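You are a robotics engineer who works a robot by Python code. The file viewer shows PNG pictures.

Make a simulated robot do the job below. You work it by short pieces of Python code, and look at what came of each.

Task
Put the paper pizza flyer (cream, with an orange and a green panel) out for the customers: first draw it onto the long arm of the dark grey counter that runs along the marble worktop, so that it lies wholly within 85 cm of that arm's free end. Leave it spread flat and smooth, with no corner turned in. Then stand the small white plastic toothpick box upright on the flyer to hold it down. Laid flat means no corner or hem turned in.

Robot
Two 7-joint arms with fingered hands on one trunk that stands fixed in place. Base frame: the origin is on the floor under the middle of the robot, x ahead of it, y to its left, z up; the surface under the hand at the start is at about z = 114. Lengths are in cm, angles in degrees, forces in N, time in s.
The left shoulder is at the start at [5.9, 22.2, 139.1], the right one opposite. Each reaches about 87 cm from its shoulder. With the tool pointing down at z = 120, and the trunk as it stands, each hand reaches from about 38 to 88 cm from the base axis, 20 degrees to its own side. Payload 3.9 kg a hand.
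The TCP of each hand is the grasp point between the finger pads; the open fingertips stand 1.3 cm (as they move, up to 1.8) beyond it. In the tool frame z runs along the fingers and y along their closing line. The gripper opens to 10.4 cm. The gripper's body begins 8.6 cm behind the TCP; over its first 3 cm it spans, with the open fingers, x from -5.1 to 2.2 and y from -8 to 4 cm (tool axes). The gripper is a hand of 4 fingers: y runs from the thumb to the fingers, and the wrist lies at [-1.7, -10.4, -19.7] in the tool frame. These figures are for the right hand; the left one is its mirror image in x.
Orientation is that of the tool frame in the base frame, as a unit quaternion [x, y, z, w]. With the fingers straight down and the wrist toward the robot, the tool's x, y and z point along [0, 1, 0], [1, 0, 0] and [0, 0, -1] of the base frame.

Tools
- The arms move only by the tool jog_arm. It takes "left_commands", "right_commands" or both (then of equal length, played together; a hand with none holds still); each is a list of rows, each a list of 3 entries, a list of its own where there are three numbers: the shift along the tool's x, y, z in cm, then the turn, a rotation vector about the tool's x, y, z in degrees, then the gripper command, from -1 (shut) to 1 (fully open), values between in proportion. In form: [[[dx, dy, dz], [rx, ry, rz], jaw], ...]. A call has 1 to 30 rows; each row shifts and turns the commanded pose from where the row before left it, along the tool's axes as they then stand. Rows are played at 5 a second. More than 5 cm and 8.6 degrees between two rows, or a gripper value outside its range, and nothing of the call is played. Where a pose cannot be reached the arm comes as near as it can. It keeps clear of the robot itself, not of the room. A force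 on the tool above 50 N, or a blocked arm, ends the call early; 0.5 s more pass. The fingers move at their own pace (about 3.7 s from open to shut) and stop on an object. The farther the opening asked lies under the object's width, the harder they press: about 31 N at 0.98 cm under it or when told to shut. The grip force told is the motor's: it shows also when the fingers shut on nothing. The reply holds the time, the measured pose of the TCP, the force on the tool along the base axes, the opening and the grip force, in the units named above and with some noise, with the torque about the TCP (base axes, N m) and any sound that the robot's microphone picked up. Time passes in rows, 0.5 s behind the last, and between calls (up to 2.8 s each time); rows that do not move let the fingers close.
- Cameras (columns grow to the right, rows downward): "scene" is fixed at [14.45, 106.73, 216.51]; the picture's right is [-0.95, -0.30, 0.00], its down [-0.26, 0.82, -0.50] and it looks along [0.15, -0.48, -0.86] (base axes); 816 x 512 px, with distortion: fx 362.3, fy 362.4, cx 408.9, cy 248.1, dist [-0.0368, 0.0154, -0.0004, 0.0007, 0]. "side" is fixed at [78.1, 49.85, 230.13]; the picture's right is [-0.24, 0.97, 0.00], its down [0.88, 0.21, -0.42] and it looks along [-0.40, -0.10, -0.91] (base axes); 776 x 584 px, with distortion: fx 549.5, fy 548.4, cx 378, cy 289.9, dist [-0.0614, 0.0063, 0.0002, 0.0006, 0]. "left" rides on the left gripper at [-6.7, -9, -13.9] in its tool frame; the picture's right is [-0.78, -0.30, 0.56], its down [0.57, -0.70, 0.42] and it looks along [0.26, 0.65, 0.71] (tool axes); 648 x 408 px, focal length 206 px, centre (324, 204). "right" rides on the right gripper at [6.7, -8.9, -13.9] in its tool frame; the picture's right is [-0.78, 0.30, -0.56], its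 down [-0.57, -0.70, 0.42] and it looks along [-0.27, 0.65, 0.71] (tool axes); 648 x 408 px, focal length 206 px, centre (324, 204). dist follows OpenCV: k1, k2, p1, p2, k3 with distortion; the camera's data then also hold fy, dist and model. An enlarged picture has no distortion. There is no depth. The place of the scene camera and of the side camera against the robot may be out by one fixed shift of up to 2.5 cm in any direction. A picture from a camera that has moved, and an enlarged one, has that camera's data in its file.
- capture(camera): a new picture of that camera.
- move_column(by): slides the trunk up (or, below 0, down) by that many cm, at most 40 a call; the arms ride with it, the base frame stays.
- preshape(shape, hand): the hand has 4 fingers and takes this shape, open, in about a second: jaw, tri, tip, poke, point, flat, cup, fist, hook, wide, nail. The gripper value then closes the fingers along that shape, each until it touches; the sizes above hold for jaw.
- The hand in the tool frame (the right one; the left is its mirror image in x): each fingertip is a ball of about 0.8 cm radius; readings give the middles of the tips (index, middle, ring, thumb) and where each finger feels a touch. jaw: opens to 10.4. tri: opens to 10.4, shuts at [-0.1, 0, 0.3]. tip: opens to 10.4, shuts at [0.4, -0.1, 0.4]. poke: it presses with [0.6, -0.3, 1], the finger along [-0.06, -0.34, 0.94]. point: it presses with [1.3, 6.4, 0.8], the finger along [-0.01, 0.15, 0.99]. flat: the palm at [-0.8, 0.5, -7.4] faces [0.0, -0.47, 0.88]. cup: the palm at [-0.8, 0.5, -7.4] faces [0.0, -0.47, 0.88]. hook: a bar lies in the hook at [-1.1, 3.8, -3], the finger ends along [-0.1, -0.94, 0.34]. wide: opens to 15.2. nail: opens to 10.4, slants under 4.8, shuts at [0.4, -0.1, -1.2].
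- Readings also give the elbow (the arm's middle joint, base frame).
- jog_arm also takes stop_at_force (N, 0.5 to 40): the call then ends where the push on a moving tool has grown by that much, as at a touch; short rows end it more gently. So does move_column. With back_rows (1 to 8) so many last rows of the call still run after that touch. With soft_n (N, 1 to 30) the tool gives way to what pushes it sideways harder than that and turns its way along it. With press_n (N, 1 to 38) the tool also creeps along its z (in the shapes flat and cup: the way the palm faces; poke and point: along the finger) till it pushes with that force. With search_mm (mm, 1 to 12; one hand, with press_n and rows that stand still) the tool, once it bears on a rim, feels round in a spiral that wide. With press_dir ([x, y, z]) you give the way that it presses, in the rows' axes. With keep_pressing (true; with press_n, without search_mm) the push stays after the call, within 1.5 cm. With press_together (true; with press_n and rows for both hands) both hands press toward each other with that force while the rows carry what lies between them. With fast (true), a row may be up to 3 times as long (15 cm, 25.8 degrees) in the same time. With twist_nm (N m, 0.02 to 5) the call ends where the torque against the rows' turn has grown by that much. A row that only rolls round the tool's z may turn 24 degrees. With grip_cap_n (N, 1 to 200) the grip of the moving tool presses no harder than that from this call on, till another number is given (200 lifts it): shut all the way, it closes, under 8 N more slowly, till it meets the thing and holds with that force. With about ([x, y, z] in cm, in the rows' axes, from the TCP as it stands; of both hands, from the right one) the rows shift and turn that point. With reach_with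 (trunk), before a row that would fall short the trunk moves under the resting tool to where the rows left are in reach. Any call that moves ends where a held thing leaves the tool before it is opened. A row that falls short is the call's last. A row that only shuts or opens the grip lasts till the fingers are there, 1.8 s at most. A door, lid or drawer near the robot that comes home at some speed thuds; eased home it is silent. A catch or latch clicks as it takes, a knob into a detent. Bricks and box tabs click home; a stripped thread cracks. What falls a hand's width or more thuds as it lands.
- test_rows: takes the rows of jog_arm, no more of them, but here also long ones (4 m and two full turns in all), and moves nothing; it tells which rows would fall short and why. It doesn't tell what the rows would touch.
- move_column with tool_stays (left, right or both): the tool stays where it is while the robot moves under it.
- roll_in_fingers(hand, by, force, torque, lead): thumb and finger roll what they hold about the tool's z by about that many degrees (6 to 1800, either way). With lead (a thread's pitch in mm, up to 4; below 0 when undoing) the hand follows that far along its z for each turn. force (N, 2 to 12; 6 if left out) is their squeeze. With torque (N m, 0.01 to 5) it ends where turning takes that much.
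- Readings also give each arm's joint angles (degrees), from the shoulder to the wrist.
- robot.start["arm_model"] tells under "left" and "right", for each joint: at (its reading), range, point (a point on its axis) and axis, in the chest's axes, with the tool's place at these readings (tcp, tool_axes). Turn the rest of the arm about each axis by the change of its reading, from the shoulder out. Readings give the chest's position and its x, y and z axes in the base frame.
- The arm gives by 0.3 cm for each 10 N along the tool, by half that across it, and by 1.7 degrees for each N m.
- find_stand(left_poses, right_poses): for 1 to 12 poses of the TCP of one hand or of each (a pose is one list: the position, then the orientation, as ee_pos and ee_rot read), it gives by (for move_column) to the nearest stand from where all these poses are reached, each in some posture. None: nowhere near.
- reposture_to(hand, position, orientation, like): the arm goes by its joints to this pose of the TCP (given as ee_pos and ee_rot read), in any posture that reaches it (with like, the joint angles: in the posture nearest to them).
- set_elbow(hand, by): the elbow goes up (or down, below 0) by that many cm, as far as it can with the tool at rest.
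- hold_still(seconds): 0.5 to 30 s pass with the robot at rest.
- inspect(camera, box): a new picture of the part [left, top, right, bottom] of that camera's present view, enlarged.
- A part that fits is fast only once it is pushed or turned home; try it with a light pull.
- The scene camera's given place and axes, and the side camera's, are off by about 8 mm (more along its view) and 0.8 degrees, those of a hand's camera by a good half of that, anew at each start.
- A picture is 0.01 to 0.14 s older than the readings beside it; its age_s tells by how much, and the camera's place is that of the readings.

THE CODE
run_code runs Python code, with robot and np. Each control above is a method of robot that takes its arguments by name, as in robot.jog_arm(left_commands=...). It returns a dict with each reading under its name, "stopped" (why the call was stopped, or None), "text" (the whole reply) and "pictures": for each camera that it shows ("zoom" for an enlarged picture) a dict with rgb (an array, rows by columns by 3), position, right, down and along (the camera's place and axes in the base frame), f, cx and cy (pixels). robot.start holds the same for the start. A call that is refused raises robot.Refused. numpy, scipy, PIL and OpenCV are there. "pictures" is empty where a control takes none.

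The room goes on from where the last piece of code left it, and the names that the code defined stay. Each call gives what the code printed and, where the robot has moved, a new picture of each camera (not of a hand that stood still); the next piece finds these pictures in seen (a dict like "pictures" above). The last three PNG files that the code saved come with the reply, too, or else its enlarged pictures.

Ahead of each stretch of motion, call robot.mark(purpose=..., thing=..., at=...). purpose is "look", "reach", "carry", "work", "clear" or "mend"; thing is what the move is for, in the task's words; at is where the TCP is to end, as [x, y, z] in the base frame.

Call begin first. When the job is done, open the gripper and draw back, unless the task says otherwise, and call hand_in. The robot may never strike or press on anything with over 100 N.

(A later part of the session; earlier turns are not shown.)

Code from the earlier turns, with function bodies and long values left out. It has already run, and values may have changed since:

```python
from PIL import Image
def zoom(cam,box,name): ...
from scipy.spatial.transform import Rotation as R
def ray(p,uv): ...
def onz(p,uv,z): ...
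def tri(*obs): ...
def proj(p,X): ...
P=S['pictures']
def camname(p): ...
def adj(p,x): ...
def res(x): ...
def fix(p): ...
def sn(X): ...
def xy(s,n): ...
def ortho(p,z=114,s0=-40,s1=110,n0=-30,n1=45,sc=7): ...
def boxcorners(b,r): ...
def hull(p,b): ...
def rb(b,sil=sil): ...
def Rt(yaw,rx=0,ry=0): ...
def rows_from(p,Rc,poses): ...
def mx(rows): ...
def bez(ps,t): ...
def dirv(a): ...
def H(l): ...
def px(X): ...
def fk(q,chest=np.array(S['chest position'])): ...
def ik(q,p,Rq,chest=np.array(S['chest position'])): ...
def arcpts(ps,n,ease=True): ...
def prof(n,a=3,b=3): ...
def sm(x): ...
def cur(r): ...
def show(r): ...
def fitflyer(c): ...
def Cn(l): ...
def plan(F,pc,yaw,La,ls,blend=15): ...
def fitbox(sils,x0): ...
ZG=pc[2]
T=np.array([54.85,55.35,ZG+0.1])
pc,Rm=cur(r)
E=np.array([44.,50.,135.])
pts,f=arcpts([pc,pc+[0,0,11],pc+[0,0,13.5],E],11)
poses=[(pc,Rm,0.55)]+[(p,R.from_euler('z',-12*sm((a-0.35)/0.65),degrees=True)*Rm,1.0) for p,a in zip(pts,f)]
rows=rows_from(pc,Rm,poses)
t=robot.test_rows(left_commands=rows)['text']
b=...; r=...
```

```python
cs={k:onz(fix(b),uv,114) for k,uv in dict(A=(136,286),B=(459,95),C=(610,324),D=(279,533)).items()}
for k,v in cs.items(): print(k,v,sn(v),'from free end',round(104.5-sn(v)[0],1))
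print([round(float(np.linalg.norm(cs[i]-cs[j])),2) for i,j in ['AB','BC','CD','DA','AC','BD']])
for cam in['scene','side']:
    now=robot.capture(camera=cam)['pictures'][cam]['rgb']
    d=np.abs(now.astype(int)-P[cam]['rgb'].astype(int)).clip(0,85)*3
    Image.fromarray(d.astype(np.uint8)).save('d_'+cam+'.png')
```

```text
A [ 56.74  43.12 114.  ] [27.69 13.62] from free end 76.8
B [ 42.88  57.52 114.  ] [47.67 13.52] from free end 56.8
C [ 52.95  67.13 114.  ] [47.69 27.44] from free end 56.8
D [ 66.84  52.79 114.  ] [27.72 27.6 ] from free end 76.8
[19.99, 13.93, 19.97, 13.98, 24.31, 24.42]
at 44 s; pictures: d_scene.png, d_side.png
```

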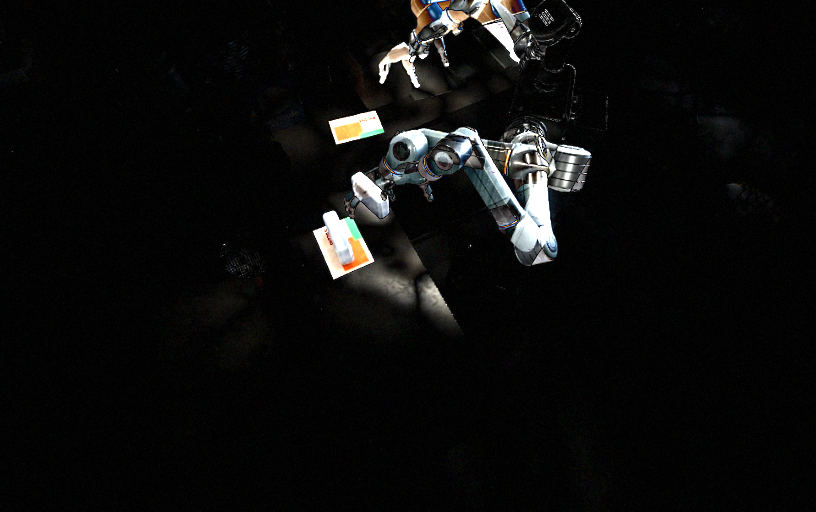

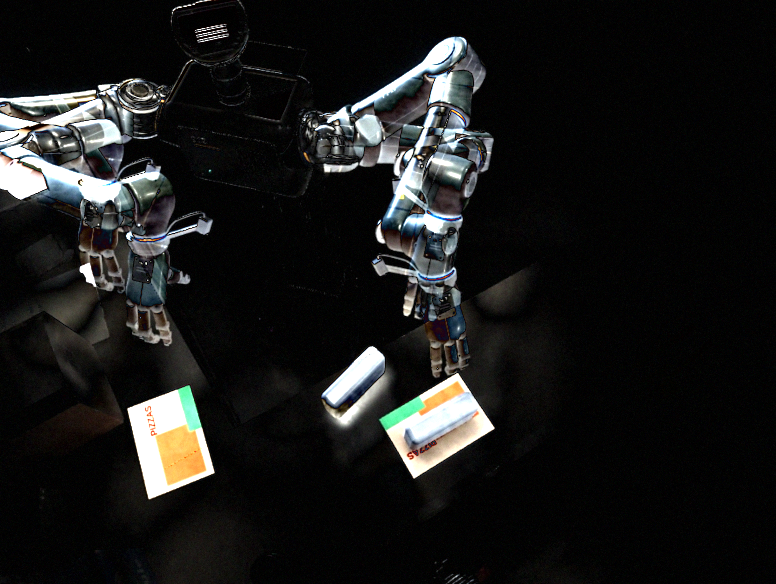

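Request:
hand_in()

```text
Handed in.
```

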